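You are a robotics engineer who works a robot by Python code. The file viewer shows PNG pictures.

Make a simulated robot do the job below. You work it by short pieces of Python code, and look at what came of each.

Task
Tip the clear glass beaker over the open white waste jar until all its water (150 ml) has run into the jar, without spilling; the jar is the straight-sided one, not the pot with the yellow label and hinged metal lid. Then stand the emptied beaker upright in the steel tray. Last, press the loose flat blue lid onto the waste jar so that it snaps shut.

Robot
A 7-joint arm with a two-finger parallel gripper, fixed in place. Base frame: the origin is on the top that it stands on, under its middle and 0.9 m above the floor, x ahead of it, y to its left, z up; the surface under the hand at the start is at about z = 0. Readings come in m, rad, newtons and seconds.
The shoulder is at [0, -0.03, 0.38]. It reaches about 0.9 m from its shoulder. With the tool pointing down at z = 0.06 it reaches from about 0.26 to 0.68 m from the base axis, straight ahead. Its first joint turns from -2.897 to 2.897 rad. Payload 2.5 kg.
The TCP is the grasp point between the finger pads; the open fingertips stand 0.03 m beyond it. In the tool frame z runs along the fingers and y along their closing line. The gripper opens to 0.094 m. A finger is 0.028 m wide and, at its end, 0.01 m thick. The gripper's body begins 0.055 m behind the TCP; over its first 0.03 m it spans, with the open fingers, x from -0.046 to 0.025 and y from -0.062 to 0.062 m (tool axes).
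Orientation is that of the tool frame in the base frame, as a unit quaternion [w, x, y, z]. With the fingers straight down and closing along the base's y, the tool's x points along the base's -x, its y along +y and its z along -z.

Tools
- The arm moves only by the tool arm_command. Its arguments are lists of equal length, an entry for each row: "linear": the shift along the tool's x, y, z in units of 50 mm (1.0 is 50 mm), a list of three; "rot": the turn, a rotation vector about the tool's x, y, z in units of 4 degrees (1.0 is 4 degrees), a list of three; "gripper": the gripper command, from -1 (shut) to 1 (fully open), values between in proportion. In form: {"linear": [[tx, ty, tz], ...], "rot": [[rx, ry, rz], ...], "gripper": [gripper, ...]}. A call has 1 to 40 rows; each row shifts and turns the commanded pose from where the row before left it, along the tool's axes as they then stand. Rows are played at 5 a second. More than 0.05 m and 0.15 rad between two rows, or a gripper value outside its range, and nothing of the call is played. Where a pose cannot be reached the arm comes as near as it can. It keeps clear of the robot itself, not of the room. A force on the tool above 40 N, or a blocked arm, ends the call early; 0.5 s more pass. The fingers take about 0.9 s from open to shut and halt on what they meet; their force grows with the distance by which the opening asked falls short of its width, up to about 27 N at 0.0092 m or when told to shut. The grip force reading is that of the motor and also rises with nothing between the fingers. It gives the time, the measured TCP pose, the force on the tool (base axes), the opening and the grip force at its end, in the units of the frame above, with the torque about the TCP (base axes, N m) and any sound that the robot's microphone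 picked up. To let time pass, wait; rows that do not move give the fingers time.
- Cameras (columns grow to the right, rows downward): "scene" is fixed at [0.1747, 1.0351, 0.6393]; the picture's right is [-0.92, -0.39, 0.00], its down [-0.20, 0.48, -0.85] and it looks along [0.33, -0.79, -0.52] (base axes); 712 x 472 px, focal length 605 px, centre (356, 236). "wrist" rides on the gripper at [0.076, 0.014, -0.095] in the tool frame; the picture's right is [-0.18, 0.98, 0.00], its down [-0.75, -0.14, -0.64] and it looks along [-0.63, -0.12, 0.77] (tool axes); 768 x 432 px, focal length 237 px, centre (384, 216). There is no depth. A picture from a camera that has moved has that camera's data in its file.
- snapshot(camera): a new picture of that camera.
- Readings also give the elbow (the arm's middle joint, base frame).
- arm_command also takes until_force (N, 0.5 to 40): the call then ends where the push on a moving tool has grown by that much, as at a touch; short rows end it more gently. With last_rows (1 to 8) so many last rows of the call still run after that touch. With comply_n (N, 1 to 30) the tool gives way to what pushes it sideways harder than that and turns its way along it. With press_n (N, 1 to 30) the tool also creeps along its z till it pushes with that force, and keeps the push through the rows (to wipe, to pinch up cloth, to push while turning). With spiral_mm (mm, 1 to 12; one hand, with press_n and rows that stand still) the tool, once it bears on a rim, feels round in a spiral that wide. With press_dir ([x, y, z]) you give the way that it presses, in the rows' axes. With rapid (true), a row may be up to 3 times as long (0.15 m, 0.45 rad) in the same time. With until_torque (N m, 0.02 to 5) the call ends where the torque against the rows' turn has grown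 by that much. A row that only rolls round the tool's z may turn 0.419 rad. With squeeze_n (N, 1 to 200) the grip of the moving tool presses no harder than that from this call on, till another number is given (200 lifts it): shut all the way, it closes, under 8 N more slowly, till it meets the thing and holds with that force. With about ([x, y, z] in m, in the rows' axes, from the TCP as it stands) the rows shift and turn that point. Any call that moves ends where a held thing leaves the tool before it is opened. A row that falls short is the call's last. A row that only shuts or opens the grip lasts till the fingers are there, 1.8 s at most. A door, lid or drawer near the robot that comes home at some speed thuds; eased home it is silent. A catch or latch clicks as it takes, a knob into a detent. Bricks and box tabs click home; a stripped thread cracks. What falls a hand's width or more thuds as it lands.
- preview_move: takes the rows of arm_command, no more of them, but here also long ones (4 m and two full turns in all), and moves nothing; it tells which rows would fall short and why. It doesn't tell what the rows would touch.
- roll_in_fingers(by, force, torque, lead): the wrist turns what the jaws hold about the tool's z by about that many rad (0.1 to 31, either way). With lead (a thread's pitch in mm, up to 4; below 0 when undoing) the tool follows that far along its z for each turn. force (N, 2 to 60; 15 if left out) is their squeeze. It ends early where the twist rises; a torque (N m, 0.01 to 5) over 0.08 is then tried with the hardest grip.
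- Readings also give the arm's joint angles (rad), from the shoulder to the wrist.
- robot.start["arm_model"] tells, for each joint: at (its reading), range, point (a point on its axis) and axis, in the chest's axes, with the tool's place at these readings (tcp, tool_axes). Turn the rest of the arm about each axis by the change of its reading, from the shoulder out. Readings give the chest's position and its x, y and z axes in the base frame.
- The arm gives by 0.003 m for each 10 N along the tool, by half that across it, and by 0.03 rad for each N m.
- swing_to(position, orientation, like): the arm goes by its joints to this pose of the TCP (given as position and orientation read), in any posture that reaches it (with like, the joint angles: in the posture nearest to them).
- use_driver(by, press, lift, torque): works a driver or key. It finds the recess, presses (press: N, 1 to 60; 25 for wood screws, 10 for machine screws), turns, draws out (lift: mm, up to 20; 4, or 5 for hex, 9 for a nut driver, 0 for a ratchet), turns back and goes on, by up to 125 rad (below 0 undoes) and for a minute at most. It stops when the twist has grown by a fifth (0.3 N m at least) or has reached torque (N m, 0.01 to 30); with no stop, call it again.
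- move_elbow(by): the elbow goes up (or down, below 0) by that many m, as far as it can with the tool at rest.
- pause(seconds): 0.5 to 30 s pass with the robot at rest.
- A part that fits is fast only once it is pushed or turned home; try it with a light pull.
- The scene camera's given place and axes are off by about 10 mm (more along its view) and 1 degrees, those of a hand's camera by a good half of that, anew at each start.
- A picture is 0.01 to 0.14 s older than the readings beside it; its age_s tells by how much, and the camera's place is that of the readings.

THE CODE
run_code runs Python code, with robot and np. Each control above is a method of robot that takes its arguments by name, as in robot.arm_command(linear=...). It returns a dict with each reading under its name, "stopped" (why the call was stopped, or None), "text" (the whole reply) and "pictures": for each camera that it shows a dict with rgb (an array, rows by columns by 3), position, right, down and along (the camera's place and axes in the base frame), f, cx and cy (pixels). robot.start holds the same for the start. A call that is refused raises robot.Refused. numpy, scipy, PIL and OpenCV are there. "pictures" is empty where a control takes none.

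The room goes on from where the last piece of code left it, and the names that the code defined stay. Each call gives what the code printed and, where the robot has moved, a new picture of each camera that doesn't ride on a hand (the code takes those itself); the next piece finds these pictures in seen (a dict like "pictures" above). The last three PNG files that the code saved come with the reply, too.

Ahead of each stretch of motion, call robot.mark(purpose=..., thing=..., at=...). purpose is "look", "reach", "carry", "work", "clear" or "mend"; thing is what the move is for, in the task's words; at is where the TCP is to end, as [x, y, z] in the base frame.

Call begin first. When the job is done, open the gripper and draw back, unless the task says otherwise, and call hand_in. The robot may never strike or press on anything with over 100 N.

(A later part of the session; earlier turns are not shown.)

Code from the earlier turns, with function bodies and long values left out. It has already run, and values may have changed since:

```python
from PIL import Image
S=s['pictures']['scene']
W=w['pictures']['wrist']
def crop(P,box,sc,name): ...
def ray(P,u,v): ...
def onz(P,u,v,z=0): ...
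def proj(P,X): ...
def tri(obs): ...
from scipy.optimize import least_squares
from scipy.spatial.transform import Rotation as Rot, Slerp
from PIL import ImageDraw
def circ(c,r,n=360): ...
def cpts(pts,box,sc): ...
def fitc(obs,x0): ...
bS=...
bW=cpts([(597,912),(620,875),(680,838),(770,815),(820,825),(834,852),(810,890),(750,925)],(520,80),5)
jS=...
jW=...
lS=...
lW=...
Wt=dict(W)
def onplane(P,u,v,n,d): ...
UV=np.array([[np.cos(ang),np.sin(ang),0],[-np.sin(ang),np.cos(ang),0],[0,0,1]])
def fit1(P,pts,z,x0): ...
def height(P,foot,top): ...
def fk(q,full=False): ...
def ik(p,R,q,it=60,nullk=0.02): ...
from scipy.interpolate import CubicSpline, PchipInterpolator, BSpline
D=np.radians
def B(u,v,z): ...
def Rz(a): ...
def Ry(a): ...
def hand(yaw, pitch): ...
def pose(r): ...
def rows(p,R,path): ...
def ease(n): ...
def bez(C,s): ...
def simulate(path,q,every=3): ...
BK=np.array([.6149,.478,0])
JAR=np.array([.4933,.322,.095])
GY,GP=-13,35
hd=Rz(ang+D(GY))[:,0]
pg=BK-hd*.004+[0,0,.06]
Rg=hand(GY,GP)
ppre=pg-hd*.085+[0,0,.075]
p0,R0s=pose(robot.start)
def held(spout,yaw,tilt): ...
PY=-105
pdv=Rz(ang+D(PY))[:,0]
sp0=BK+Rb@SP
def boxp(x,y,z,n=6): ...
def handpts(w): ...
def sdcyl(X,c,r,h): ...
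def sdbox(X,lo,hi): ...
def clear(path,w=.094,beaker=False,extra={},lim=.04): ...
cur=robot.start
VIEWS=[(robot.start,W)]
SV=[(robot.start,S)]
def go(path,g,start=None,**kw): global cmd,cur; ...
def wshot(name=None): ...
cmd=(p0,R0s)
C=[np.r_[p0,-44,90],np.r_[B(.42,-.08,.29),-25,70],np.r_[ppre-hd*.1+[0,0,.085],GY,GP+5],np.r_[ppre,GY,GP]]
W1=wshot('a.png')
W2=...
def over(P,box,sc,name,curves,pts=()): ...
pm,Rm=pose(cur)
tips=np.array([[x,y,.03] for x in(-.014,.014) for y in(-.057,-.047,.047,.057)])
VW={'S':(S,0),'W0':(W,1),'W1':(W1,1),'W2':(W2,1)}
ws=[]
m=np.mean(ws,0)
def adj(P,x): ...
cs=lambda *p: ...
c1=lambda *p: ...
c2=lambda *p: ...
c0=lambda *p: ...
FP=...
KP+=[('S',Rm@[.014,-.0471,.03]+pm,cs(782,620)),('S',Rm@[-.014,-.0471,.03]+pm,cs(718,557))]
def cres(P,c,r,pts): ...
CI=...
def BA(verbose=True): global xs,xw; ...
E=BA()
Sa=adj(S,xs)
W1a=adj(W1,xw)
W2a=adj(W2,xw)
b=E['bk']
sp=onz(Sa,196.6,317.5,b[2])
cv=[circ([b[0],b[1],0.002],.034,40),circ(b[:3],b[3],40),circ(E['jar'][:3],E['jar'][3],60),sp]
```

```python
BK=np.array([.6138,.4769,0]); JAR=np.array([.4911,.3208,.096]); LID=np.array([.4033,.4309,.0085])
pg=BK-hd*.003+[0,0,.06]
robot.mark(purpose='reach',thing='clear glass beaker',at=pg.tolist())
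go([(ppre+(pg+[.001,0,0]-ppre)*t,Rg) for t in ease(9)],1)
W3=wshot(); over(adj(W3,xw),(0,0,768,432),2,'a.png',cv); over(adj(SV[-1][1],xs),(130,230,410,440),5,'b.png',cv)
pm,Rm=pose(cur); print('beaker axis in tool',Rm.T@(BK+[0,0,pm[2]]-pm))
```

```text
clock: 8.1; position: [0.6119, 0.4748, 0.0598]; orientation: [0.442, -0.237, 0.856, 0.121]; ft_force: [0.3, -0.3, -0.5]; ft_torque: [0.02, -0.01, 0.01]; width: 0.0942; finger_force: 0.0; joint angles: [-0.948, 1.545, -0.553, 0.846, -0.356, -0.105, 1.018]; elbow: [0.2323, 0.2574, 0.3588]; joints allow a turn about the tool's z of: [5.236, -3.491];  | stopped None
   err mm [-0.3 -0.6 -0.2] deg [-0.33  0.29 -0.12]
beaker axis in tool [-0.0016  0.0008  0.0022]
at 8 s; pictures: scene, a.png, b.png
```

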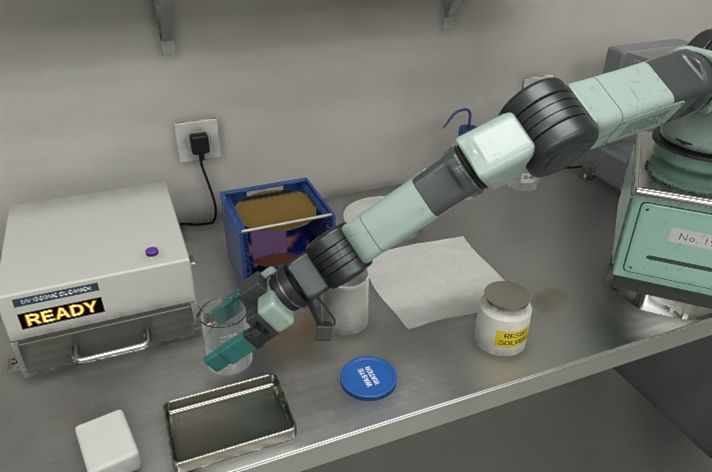

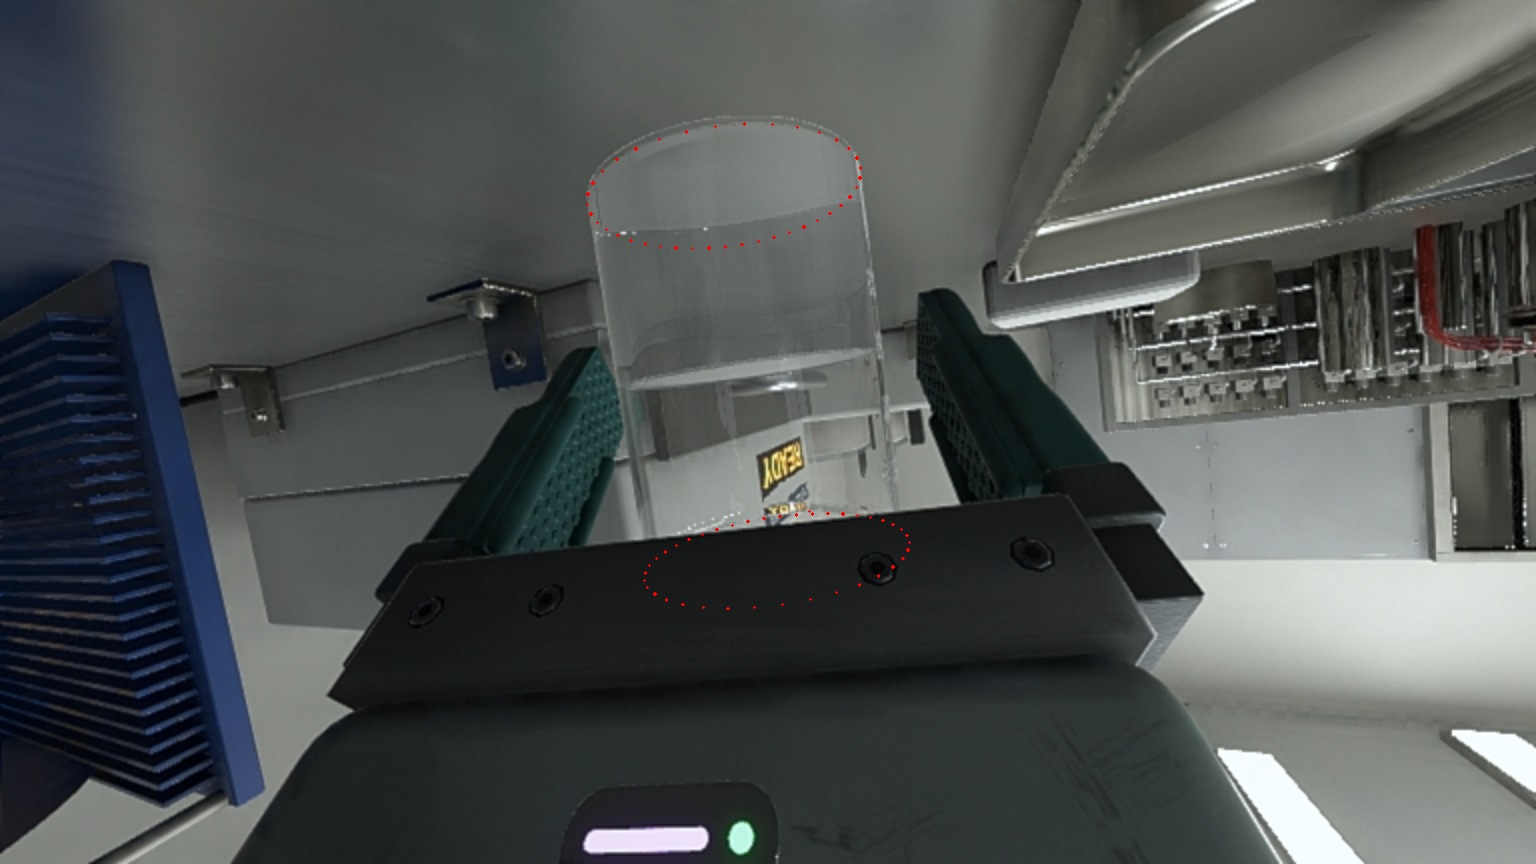

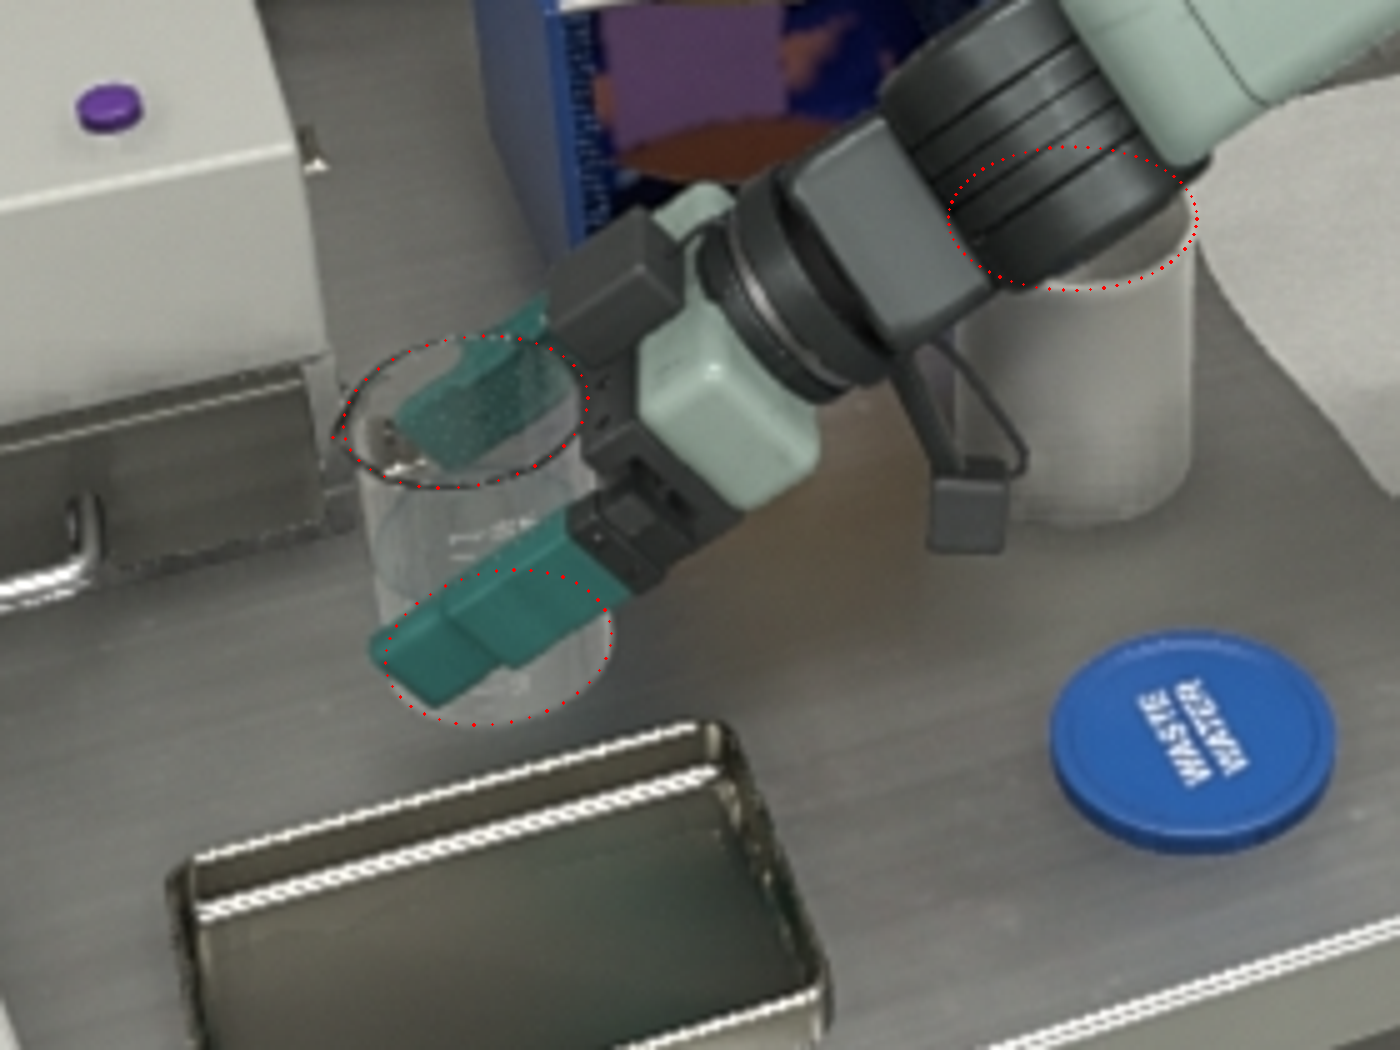

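```python
gv=lambda w:2*w/.0942-1
robot.mark(purpose='reach',thing='clear glass beaker',at=pg.tolist())
go([cmd]*3,[gv(.076),-1,-1],squeeze_n=25)
W4=wshot(); over(adj(W4,xw),(184,20,584,300),3,'a.png',cv)
Rb=Rz(D(43)); Rrel=Rb.T@cmd[1]; prel=Rb.T@(cmd[0]-BK); SP=np.array([.038,0,.094]); sp0=BK+Rb@SP
C=[np.r_[sp0,-1,0],np.r_[sp0+[0,0,.10],-1,0],np.r_[B(.72,-.02,.24),-22,0],np.r_[JAR-pdv*.05+[0,0,.12],PY+8,6],np.r_[JAR-pdv*.018+[0,0,.052],PY,36]]
carry=[held(x[:3],x[3],x[4]) for x in bez(C,ease(34))]
clear(carry,.068,True); q=simulate(carry,cur['joint angles'])
L,Ro=rows(*cmd,carry); print(np.linalg.norm(L,axis=1).max(),np.linalg.norm(Ro,axis=1).max(),robot.preview_move(linear=L,rot=Ro,gripper=[-1]*len(L))['text'])
```

```text
clock: 9.9; position: [0.6103, 0.4754, 0.059]; orientation: [0.444, -0.236, 0.856, 0.123]; ft_force: [-0.1, 0.3, -0.1]; mean force: [0.1, 0.09, 0.08]; ft_torque: [0.01, 0.02, 0.02]; width: 0.0728; finger_force: 27.3; joint angles: [-0.953, 1.55, -0.567, 0.848, -0.342, -0.115, 1.023]; elbow: [0.2331, 0.2566, 0.3545]; joints allow a turn about the tool's z of: [5.236, -3.491];  | stopped None
   err mm [-1.9  0.  -1. ] deg [-0.03  0.16 -0.14]
   fing jar 0.023 at 33
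   body jar 0.025 at 0
   cam jar 0.031 at 0
   bk jar 0.016 at 33
   cam lid 0.036 at 0
   fing uvc 0.026 at 0
   fing tray 0.029 at 0
   bk tray 0.034 at 5
   fing table 0.032 at 0
   cam table 0.024 at 0
   bk table 0.001 at 0
0 [ 0.771 -0.083  0.061] [-0.94  1.55 -0.56  0.84 -0.35 -0.11  1.02] dq 0.01 e 0.0000 sw 0.661 elb [0.34 0.02 0.36]
3 [ 0.77  -0.083  0.075] [-0.95  1.51 -0.55  0.88 -0.36 -0.11  1.01] dq 0.02 e 0.0000 sw 0.656 elb [0.34 0.03 0.37]
6 [ 0.764 -0.078  0.1  ] [-0.99  1.44 -0.57  0.98 -0.34 -0.11  1.02] dq 0.04 e 0.0000 sw 0.645 elb [0.34 0.04 0.4 ]
9 [ 0.749 -0.068  0.129] [-1.1   1.37 -0.65  1.1  -0.26 -0.07  1.06] dq 0.04 e 0.0000 sw 0.627 elb [0.33 0.07 0.42]
12 [ 0.722 -0.051  0.155] [-1.25  1.33 -0.78  1.21 -0.15  0.07  1.16] dq 0.06 e 0.0000 sw 0.611 elb [0.31 0.12 0.44]
15 [ 0.687 -0.033  0.173] [-1.37  1.33 -0.88  1.22 -0.04  0.37  1.31] dq 0.12 e 0.0000 sw 0.609 elb [0.29 0.16 0.44]
18 [ 0.651 -0.02   0.18 ] [-1.39  1.36 -0.91  1.09  0.04  0.78  1.47] dq 0.14 e 0.0000 sw 0.630 elb [0.29 0.17 0.44]
21 [ 0.623 -0.017  0.177] [-1.31  1.39 -0.89  0.87  0.14  1.18  1.64] dq 0.12 e 0.0000 sw 0.657 elb [0.31 0.14 0.42]
24 [ 0.605 -0.023  0.168] [-1.19  1.42 -0.84  0.71  0.25  1.41  1.78] dq 0.06 e 0.0000 sw 0.673 elb [0.32 0.1  0.41]
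27 [ 0.597 -0.032  0.157] [-1.11  1.4  -0.78  0.69  0.35  1.46  1.86] dq 0.03 e 0.0000 sw 0.675 elb [0.33 0.07 0.42]
30 [ 0.595 -0.04   0.148] [-1.06  1.38 -0.73  0.74  0.42  1.42  1.86] dq 0.02 e 0.0000 sw 0.671 elb [0.33 0.06 0.42]
33 [ 0.594 -0.042  0.144] [-1.05  1.36 -0.71  0.76  0.44  1.4   1.84] dq 0.00 e 0.0000 sw 0.669 elb [0.33 0.05 0.43]
0.2928839802307561 1.784714600238331 every row is in reach
at 10 s; pictures: scene, a.png
```

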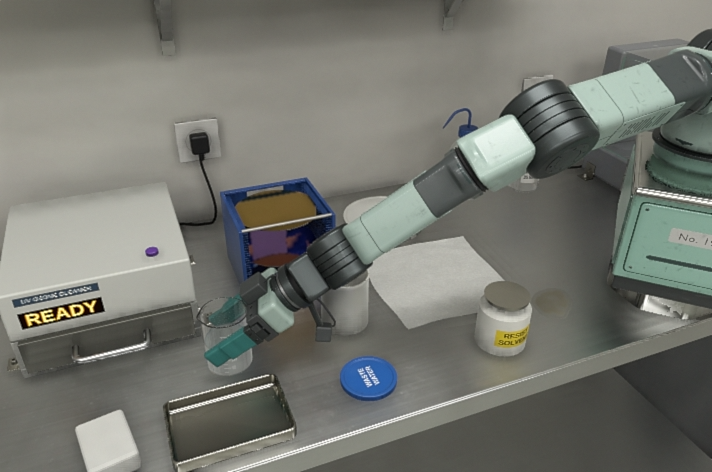

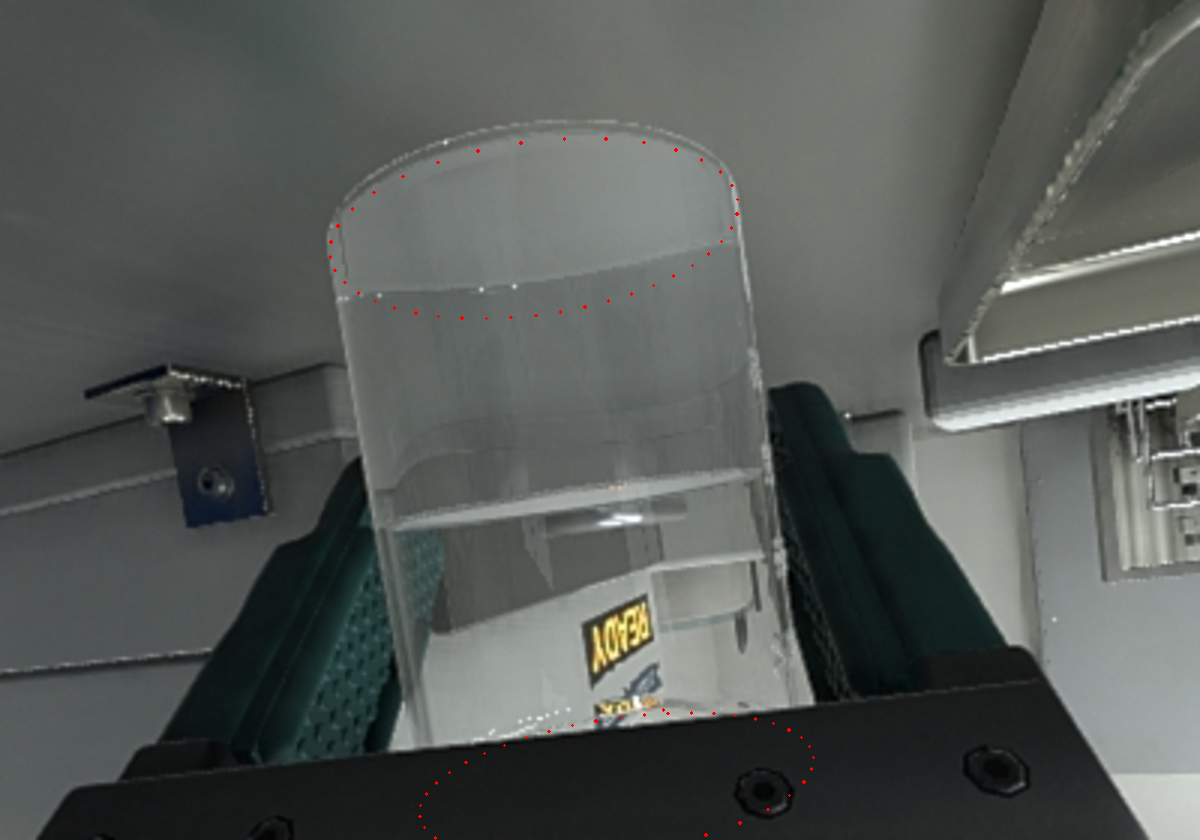

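```python
robot.mark(purpose='carry',thing='clear glass beaker',at=carry[-1][0].tolist())
go(carry+[carry[-1]]*3,-1)
def bkcurves(p=None,R=None):
    if p is None: p,R=cmd
    T=lambda X:((np.atleast_2d(X)-prel)@Rrel)@R.T+p
    return [T(circ([0,0,.002],.034,40)),T(circ([0,0,.094],.0348,40)),T(SP),circ(JAR,.0393,50)]
def look(box=(250,150,450,350),sc=5):
    P=wshot(); over(adj(P,xw),(0,0,768,432),2,'a.png',bkcurves()); over(adj(SV[-1][1],xs),box,sc,'b.png',bkcurves()); return P
W5=look()
```

```text
clock: 17.4; position: [0.4562, 0.3816, 0.1436]; orientation: [0.104, 0.56, 0.808, -0.147]; ft_force: [0.6, -0.1, -2.2]; mean force: [-0.18, -0.09, -2.36]; ft_torque: [-0.01, 0.0, 0.01]; width: 0.0728; finger_force: 27.2; joint angles: [-1.045, 1.347, -0.675, 0.782, 0.405, 1.382, 1.852]; elbow: [0.203, 0.2736, 0.4325]; joints allow a turn about the tool's z of: [1.222, -5.236];  | stopped None
   err mm [-0.7 -0.8 -0.5] deg [ 0.01 -0.06  0.1 ]
at 18 s; pictures: scene, a.png, b.png
```

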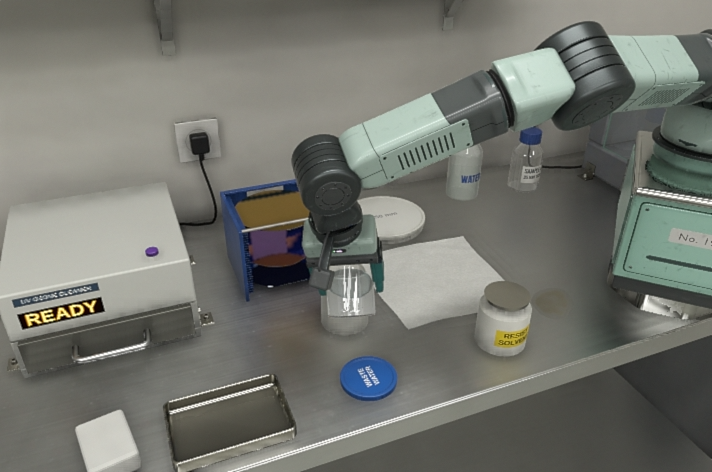

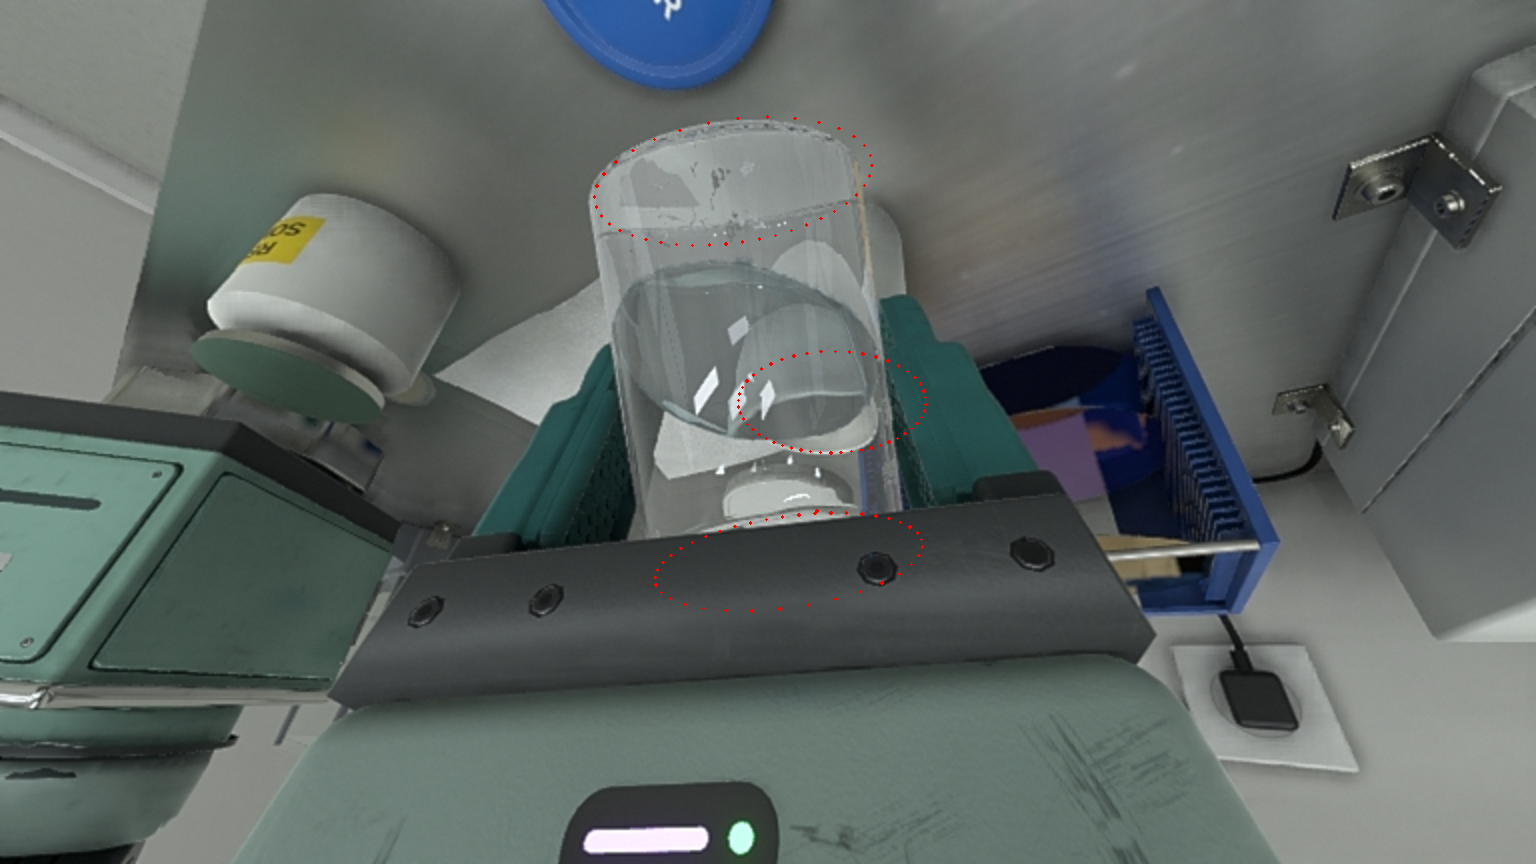

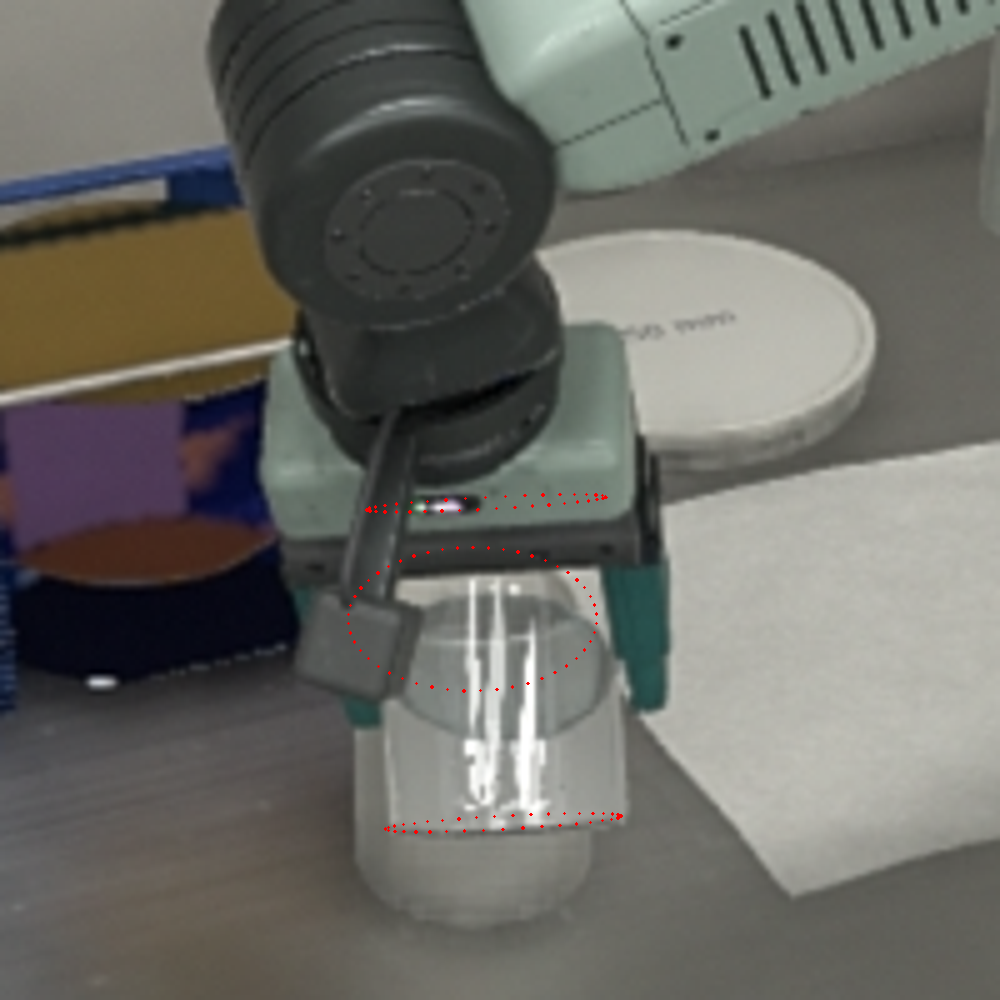

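```python
dth=np.r_[1,2.5,3.5,3.5,3,2,1.4,np.full(18,1.0),1.2,1.3,1.4,1.5,1.6,1.7,1.8,2,2,2.2,2.2,2.4,2.4,2.2,2]
th1=36+np.cumsum(dth); th2=th1[-1]+(116-th1[-1])*ease(7)
fx=PchipInterpolator([36,55,90,116],[-.018,-.016,-.013,-.006]); fz=PchipInterpolator([36,45,55,70,90,116],[.052,.037,.026,.018,.015,.018])
pp=lambda t:held(JAR+pdv*fx(t)+[0,0,float(fz(t))],PY,t)
pour1=[pp(t) for t in th1]; pour2=[pp(t) for t in th2]
print(len(th1),th1,th2)
clear(pour1+pour2,.073,True); q=simulate(pour1+pour2,cur['joint angles'],8)
L,Ro=rows(*cmd,pour1[::2]+pour2); print(robot.preview_move(linear=L,rot=Ro,gripper=[-1]*len(L))['text'])
for r,P in VIEWS:
    p_,R_=pose(r); print(np.round((P['position']-R_@[.076,.014,-.095]-p_)*1e3,1))
```

```text
40 [37.  39.5 43.  46.5 49.5 51.5 52.9 53.9 54.9 55.9 56.9 57.9 58.9 59.9
 60.9 61.9 62.9 63.9 64.9 65.9 66.9 67.9 68.9 69.9 70.9 72.1 73.4 74.8
 76.3 77.9 79.6 81.4 83.4 85.4 87.6 89.8 92.2 94.6 96.8 98.8] [ 99.7528 102.2099 105.5697 109.2303 112.5901 115.0472 116.    ]
   fing jar 0.017 at 4
   bk jar 0.010 at 12
   body cas 0.016 at 46
0 [ 0.594 -0.042  0.143] [-1.03  1.35 -0.67  0.77  0.41  1.38  1.85] dq 0.01 e 0.0000 sw 0.668 elb [0.34 0.05 0.43]
8 [ 0.593 -0.046  0.135] [-0.92  1.25 -0.52  0.93  0.56  1.25  1.64] dq 0.01 e 0.0000 sw 0.651 elb [0.33 0.02 0.46]
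16 [ 0.593 -0.049  0.137] [-0.86  1.22 -0.44  0.97  0.63  1.22  1.55] dq 0.01 e 0.0000 sw 0.645 elb [ 0.33 -0.01  0.47]
24 [ 0.592 -0.052  0.141] [-0.78  1.2  -0.37  1.    0.69  1.22  1.45] dq 0.01 e 0.0000 sw 0.641 elb [ 0.33 -0.03  0.48]
32 [ 0.59  -0.06   0.147] [-0.66  1.19 -0.25  1.03  0.79  1.25  1.3 ] dq 0.02 e 0.0000 sw 0.638 elb [ 0.33 -0.07  0.48]
40 [ 0.586 -0.074  0.157] [-0.5   1.23 -0.11  1.    0.9   1.35  1.15] dq 0.01 e 0.0000 sw 0.642 elb [ 0.32 -0.12  0.47]
46 [ 0.581 -0.092  0.165] [-0.36  1.33  0.01  0.91  0.98  1.5   1.05] dq 0.01 e 0.0000 sw 0.653 elb [ 0.31 -0.17  0.43]
every row is in reach
[ 0.8  1.  -0.1]
[ 0.8  1.3 -0.5]
[ 1.4  0.9 -1.1]
[-0.7  1.8 -1.3]
[ 0.4  0.8 -1.9]
[-0.7  0.4 -0.8]
at 18 s; pictures: scene
```

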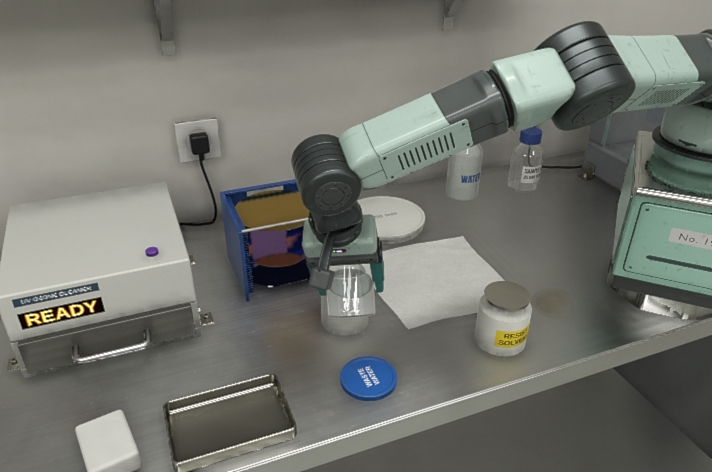

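```python
fz=PchipInterpolator([36,45,55,70,90,116],[.052,.037,.026,.018,.016,.021])
th2=th1[-1]+(114-th1[-1])*ease(6)
pour1=[pp(t) for t in th1]; pour2=[pp(t) for t in th2]
robot.mark(purpose='work',thing='clear glass beaker',at=pour2[-1][0].tolist())
go(pour1,-1)
if not cur['stopped']:
    go(pour2+[pour2[-1]]*12,-1)
W6=look()
```

```text
clock: 26.2; position: [0.4708, 0.3545, 0.1578]; orientation: [-0.373, 0.489, 0.782, 0.102]; ft_force: [0.3, 1.2, -0.5]; ft_torque: [-0.05, -0.01, 0.01]; width: 0.0724; finger_force: 26.0; joint angles: [-0.51, 1.222, -0.124, 1.014, 0.899, 1.346, 1.152]; elbow: [0.315, 0.1441, 0.4717]; joints allow a turn about the tool's z of: [1.92, -4.887];  | stopped None
   err mm [-1.5 -0.2  0.2] deg [ 0.23  0.12 -0.12]
clock: 30.1; position: [0.4793, 0.3388, 0.1661]; orientation: [-0.476, 0.446, 0.741, 0.158]; ft_force: [-0.2, -0.5, -1.4]; mean force: [-0.08, 0.05, -0.93]; ft_torque: [-0.04, 0.02, -0.02]; width: 0.0723; finger_force: 26.1; joint angles: [-0.393, 1.304, -0.04, 0.939, 1.005, 1.499, 1.049]; elbow: [0.3346, 0.1058, 0.4405]; joints allow a turn about the tool's z of: [1.92, -4.712];  | stopped None
   err mm [-1.4 -0.7 -0.8] deg [0.09 0.1  0.25]
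at 30 s; pictures: scene, a.png, b.png
```

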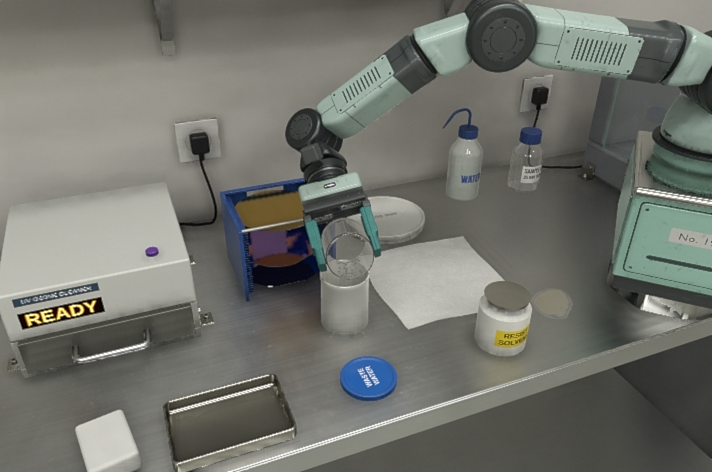

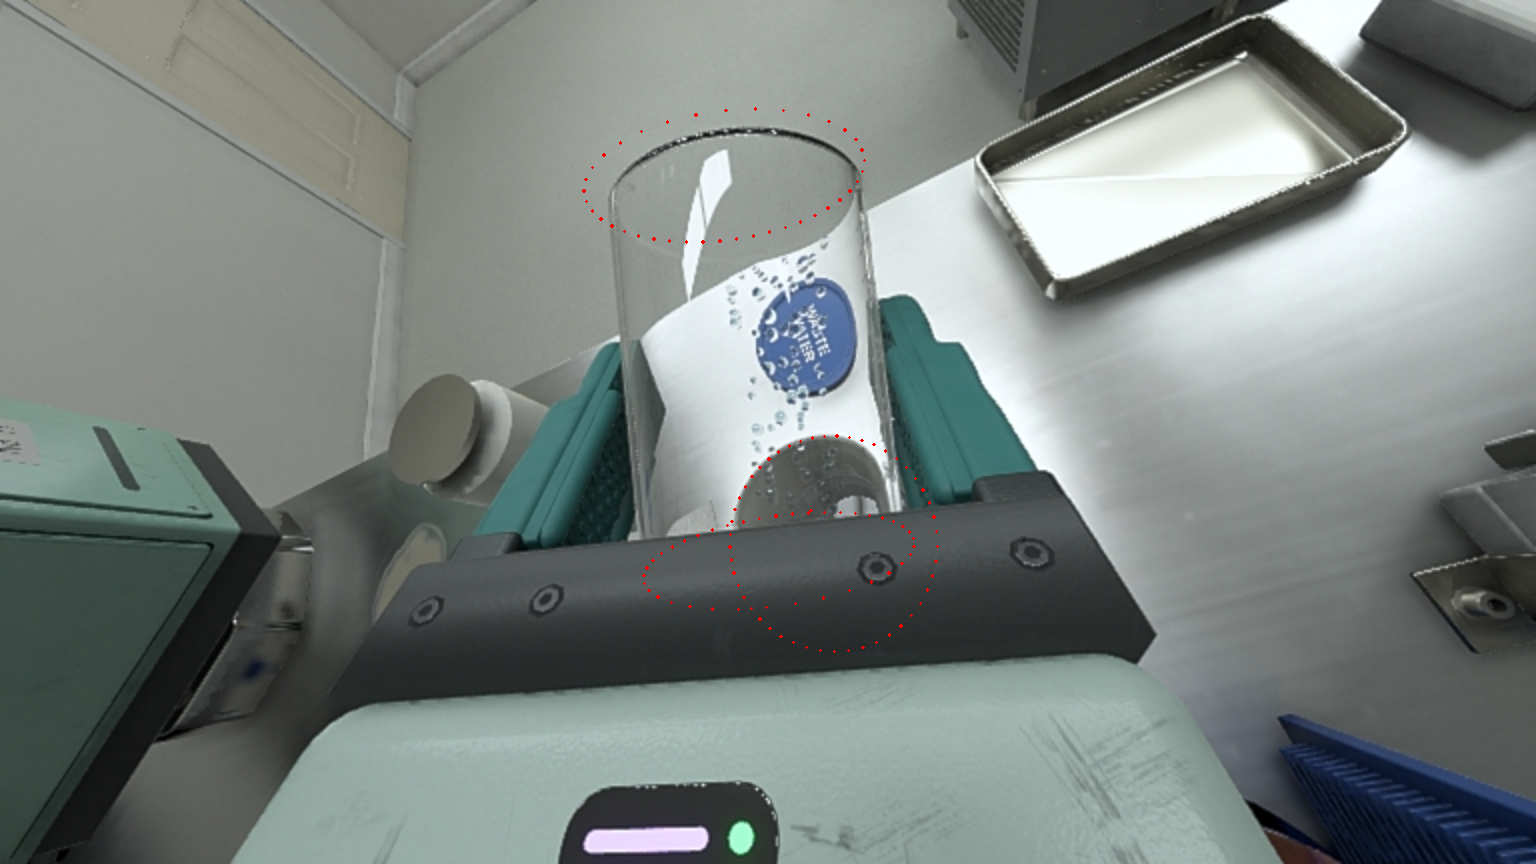

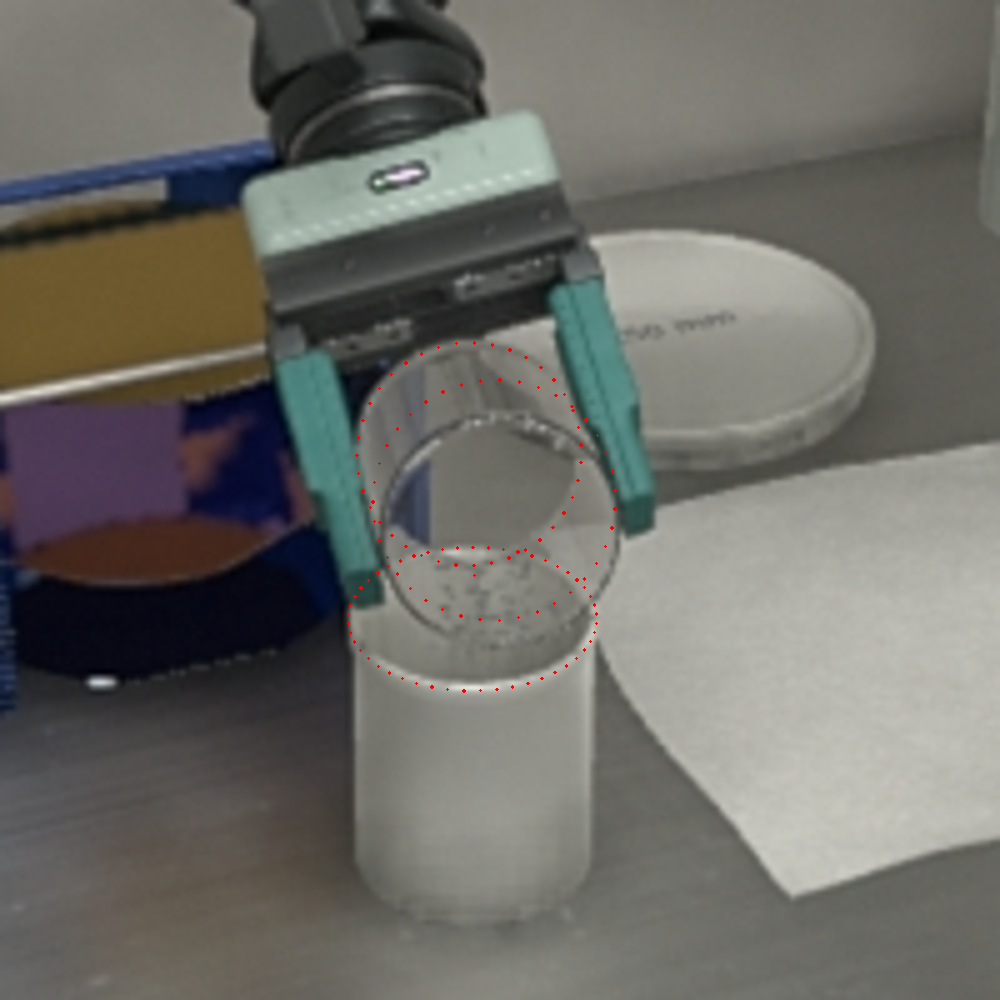

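```python
S6=SV[-1][1]
crop(W6,(280,40,480,290),5,'a.png'); crop(S6,(305,205,395,295),12,'b.png'); crop(W6,(470,0,720,170),5,'c.png')
```

```text
at 30 s; pictures: a.png, b.png, c.png
```

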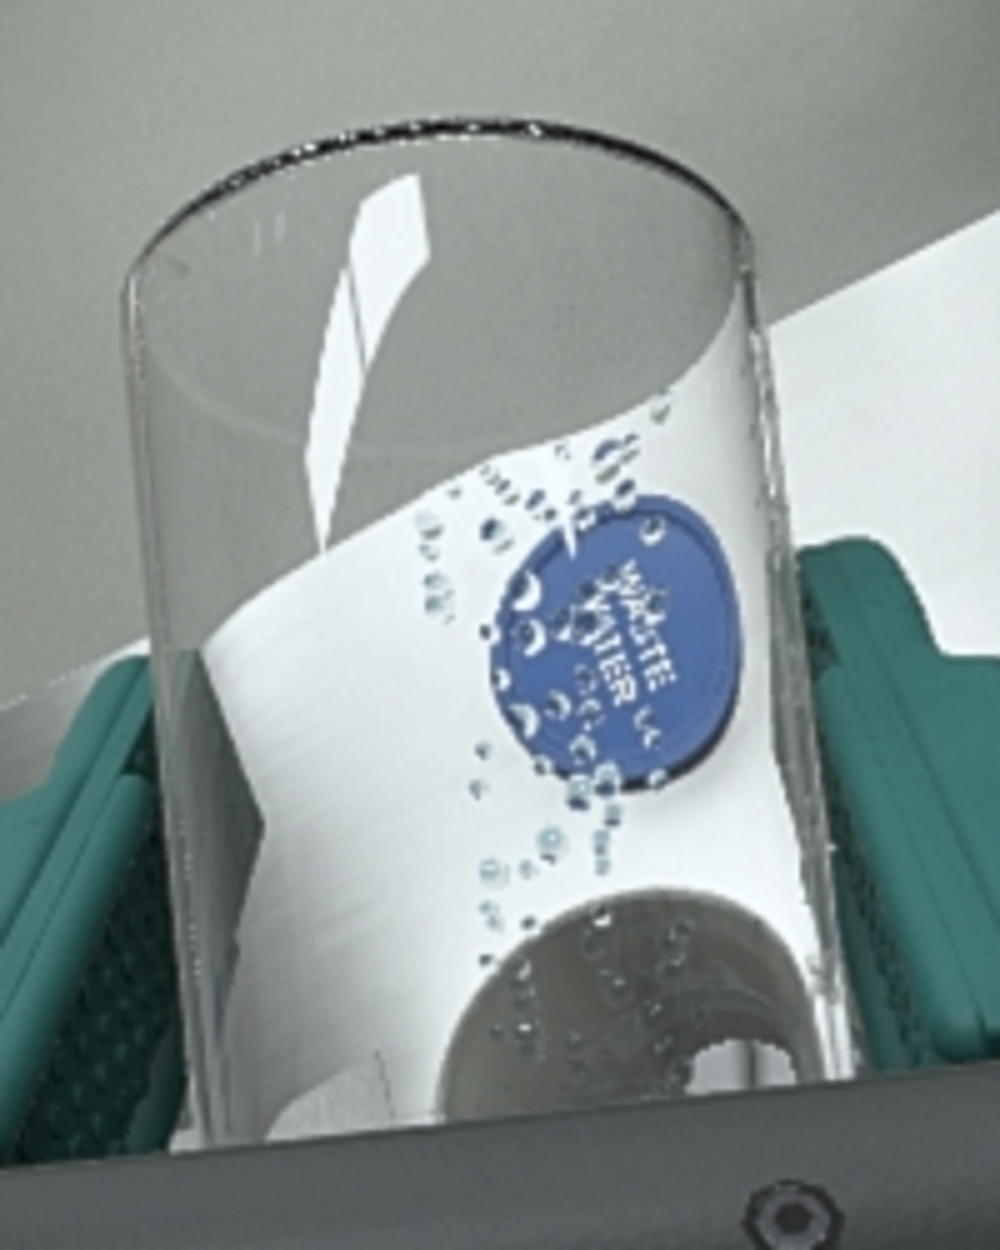

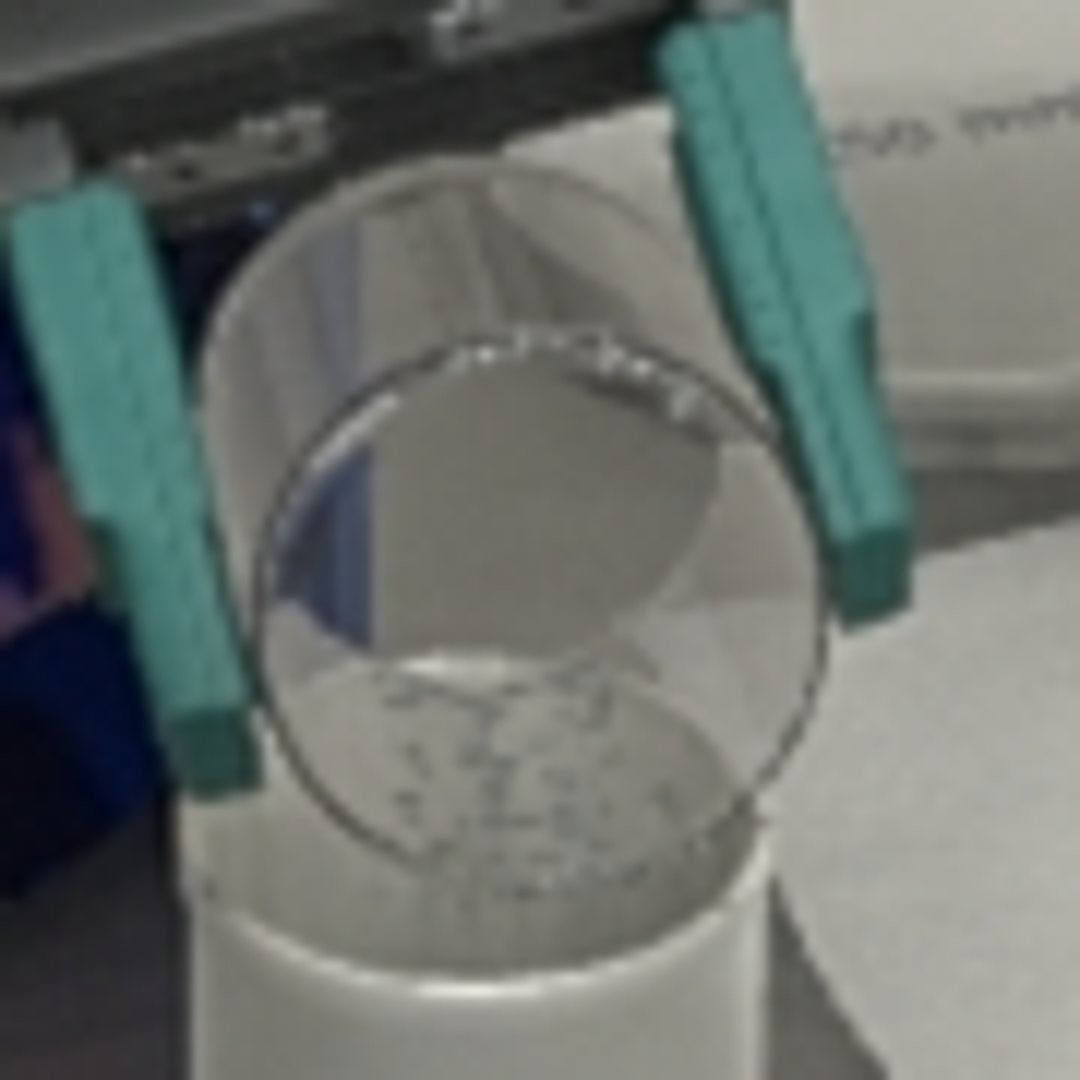

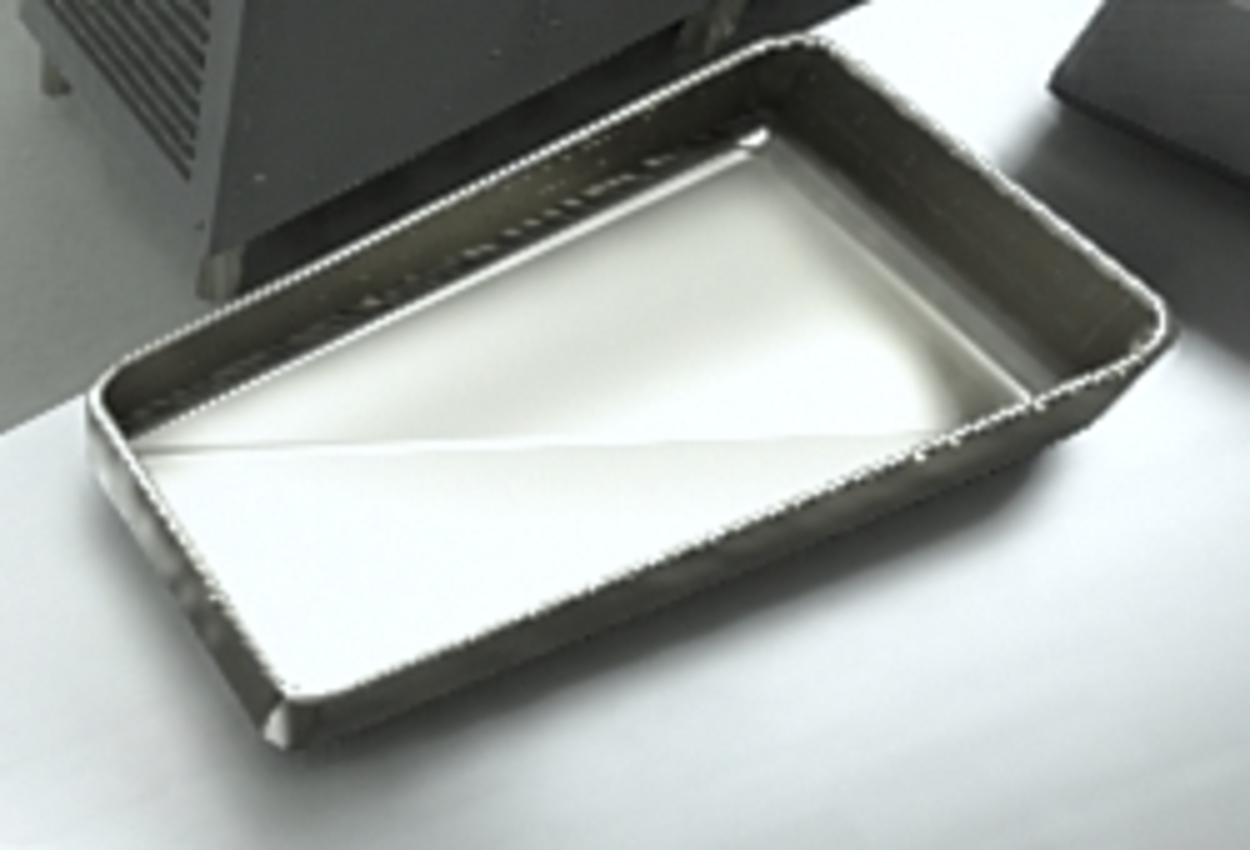

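```python
from scipy.spatial import ConvexHull
def hullres(P,X,pts):
    h=ConvexHull(proj(P,X)); return (pts@h.equations[:,:2].T+h.equations[:,2]).max(1)
def bmodel(r): return np.vstack([circ([0,0,0],r-.002,180),circ([0,0,.0006],r-.0006,180),circ([0,0,.002],r,180)]),circ([0,0,.09],r,180),circ([0,0,.094],.0352,180)
Wta=adj(Wt,xw)
def toolpose(P): # tool pose that goes with a wrist picture
    M=np.array([P['right'],P['down'],P['along']]).T; Mt=np.array([Wt['right'],Wt['down'],Wt['along']]).T
    R=Rot.from_matrix(M@Mt.T).as_matrix(); return P['position']-R@Wt['position'],R
sil4=cpts([(327,235),(350,195),(420,152),(500,127),(570,120),(650,127),(710,153),(735,185),(345,340),(375,520),(412,740),(748,300),(775,500),(795,660)],(184,20),3)
sil6=cpts([(121,300),(140,255),(200,197),(300,142),(400,119),(470,116),(560,123),(650,153),(720,197),(750,240),(135,480),(152,660),(205,1145),(768,330),(798,550),(838,860),(866,1070)],(280,40),5)
sb6=cpts([(252,610),(280,490),(380,380),(520,330),(650,355),(770,435),(830,600),(800,740),(750,805),(420,870),(330,800),(275,720)],(305,205),12)
st6=cpts([(200,370),(250,275),(350,185),(470,153),(580,180)],(305,205),12)
def intool(X,x): return ((X-prel)@Rrel)@Rot.from_rotvec([x[4],x[3],0]).as_matrix().T+x[:3]
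def fitb(sil,r,scene=None):
    def f(x):
        b,t,rim=bmodel(r); out=[hullres(Wta,intool(np.vstack([b,t]),x),sil)/.5,x[:3]/.005,[x[4]/.02]]
        if scene:
            P,(p,R),sb,st=scene
            out+=[hullres(P,intool(b,x)@R.T+p+x[5:8],sb)/.5,hullres(P,intool(rim,x)@R.T+p+x[5:8],st)/.5]
        return np.concatenate(out+[x[5:8]/.0015])
    R=least_squares(f,np.zeros(8),x_scale=.01,diff_step=None); x=R.x
    print('r',r,'shift mm',np.round(x[:3]*1e3,1),'rot y,x deg',np.round(np.degrees(x[3:5]),1),np.round(x[5:]*1e3,1),'rms %.2f'%np.std(R.fun)); return x
for r in(.0335,.034,.0345):
    x4=fitb(sil4,r); x6=fitb(sil6,r); x6s=fitb(sil6,r,(adj(S6,xs),toolpose(W6),sb6,st6)); print()
W6a=adj(W6,xw)
ed=cpts([(130,355),(760,42),(850,65),(1150,290),(1120,365),(340,693),(260,660),(110,430)],(470,0),5)
es=cpts([(200,1118),(750,945),(150,808),(640,678)],(140,240),5)
for z in(.02,.025):
    print(z,np.round([UV@onz(W6a,*p,z) for p in ed],3)[:,:2].tolist(),np.round([UV@onz(Sa,*p,z) for p in es],3)[:,:2].tolist())
```

```text
r 0.0335 shift mm [-1.6 -0.7 -0.3] rot y,x deg [0.4 0.3] [0. 0. 0.] rms 0.51
r 0.0335 shift mm [-1.8  0.3 -0.8] rot y,x deg [-7.6 -0.5] [0. 0. 0.] rms 0.74
r 0.0335 shift mm [-2.1  0.2 -0.3] rot y,x deg [-6.6 -0.7] [-1.   0.7 -0.2] rms 0.89

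r 0.034 shift mm [-2.  -0.9  1.6] rot y,x deg [0.4 0.3] [0. 0. 0.] rms 0.51
r 0.034 shift mm [-2.3  0.   1.2] rot y,x deg [-7.6 -0.5] [0. 0. 0.] rms 0.75
r 0.034 shift mm [-2.6 -0.   1.5] rot y,x deg [-6.8 -0.7] [ 0.3 -0.6  0.7] rms 0.79

r 0.0345 shift mm [-2.5 -1.2  3.5] rot y,x deg [0.4 0.3] [0. 0. 0.] rms 0.53
r 0.0345 shift mm [-2.8 -0.2  3.3] rot y,x deg [-7.6 -0.5] [0. 0. 0.] rms 0.76
r 0.0345 shift mm [-3.  -0.2  3.3] rot y,x deg [-6.9 -0.7] [ 1.6 -2.   1.6] rms 0.87

0.02 [[0.731, 0.099], [0.867, 0.101], [0.875, 0.084], [0.878, 0.005], [0.865, -0.007], [0.729, -0.009], [0.719, 0.005], [0.718, 0.08]] [[0.867, 0.098], [0.726, 0.094], [0.867, -0.009], [0.73, -0.01]]
0.025 [[0.728, 0.094], [0.862, 0.096], [0.87, 0.08], [0.872, 0.003], [0.86, -0.009], [0.726, -0.012], [0.717, 0.003], [0.716, 0.076]] [[0.867, 0.103], [0.727, 0.098], [0.867, -0.004], [0.731, -0.005]]
at 30 s; pictures: none, as the robot has not moved
```

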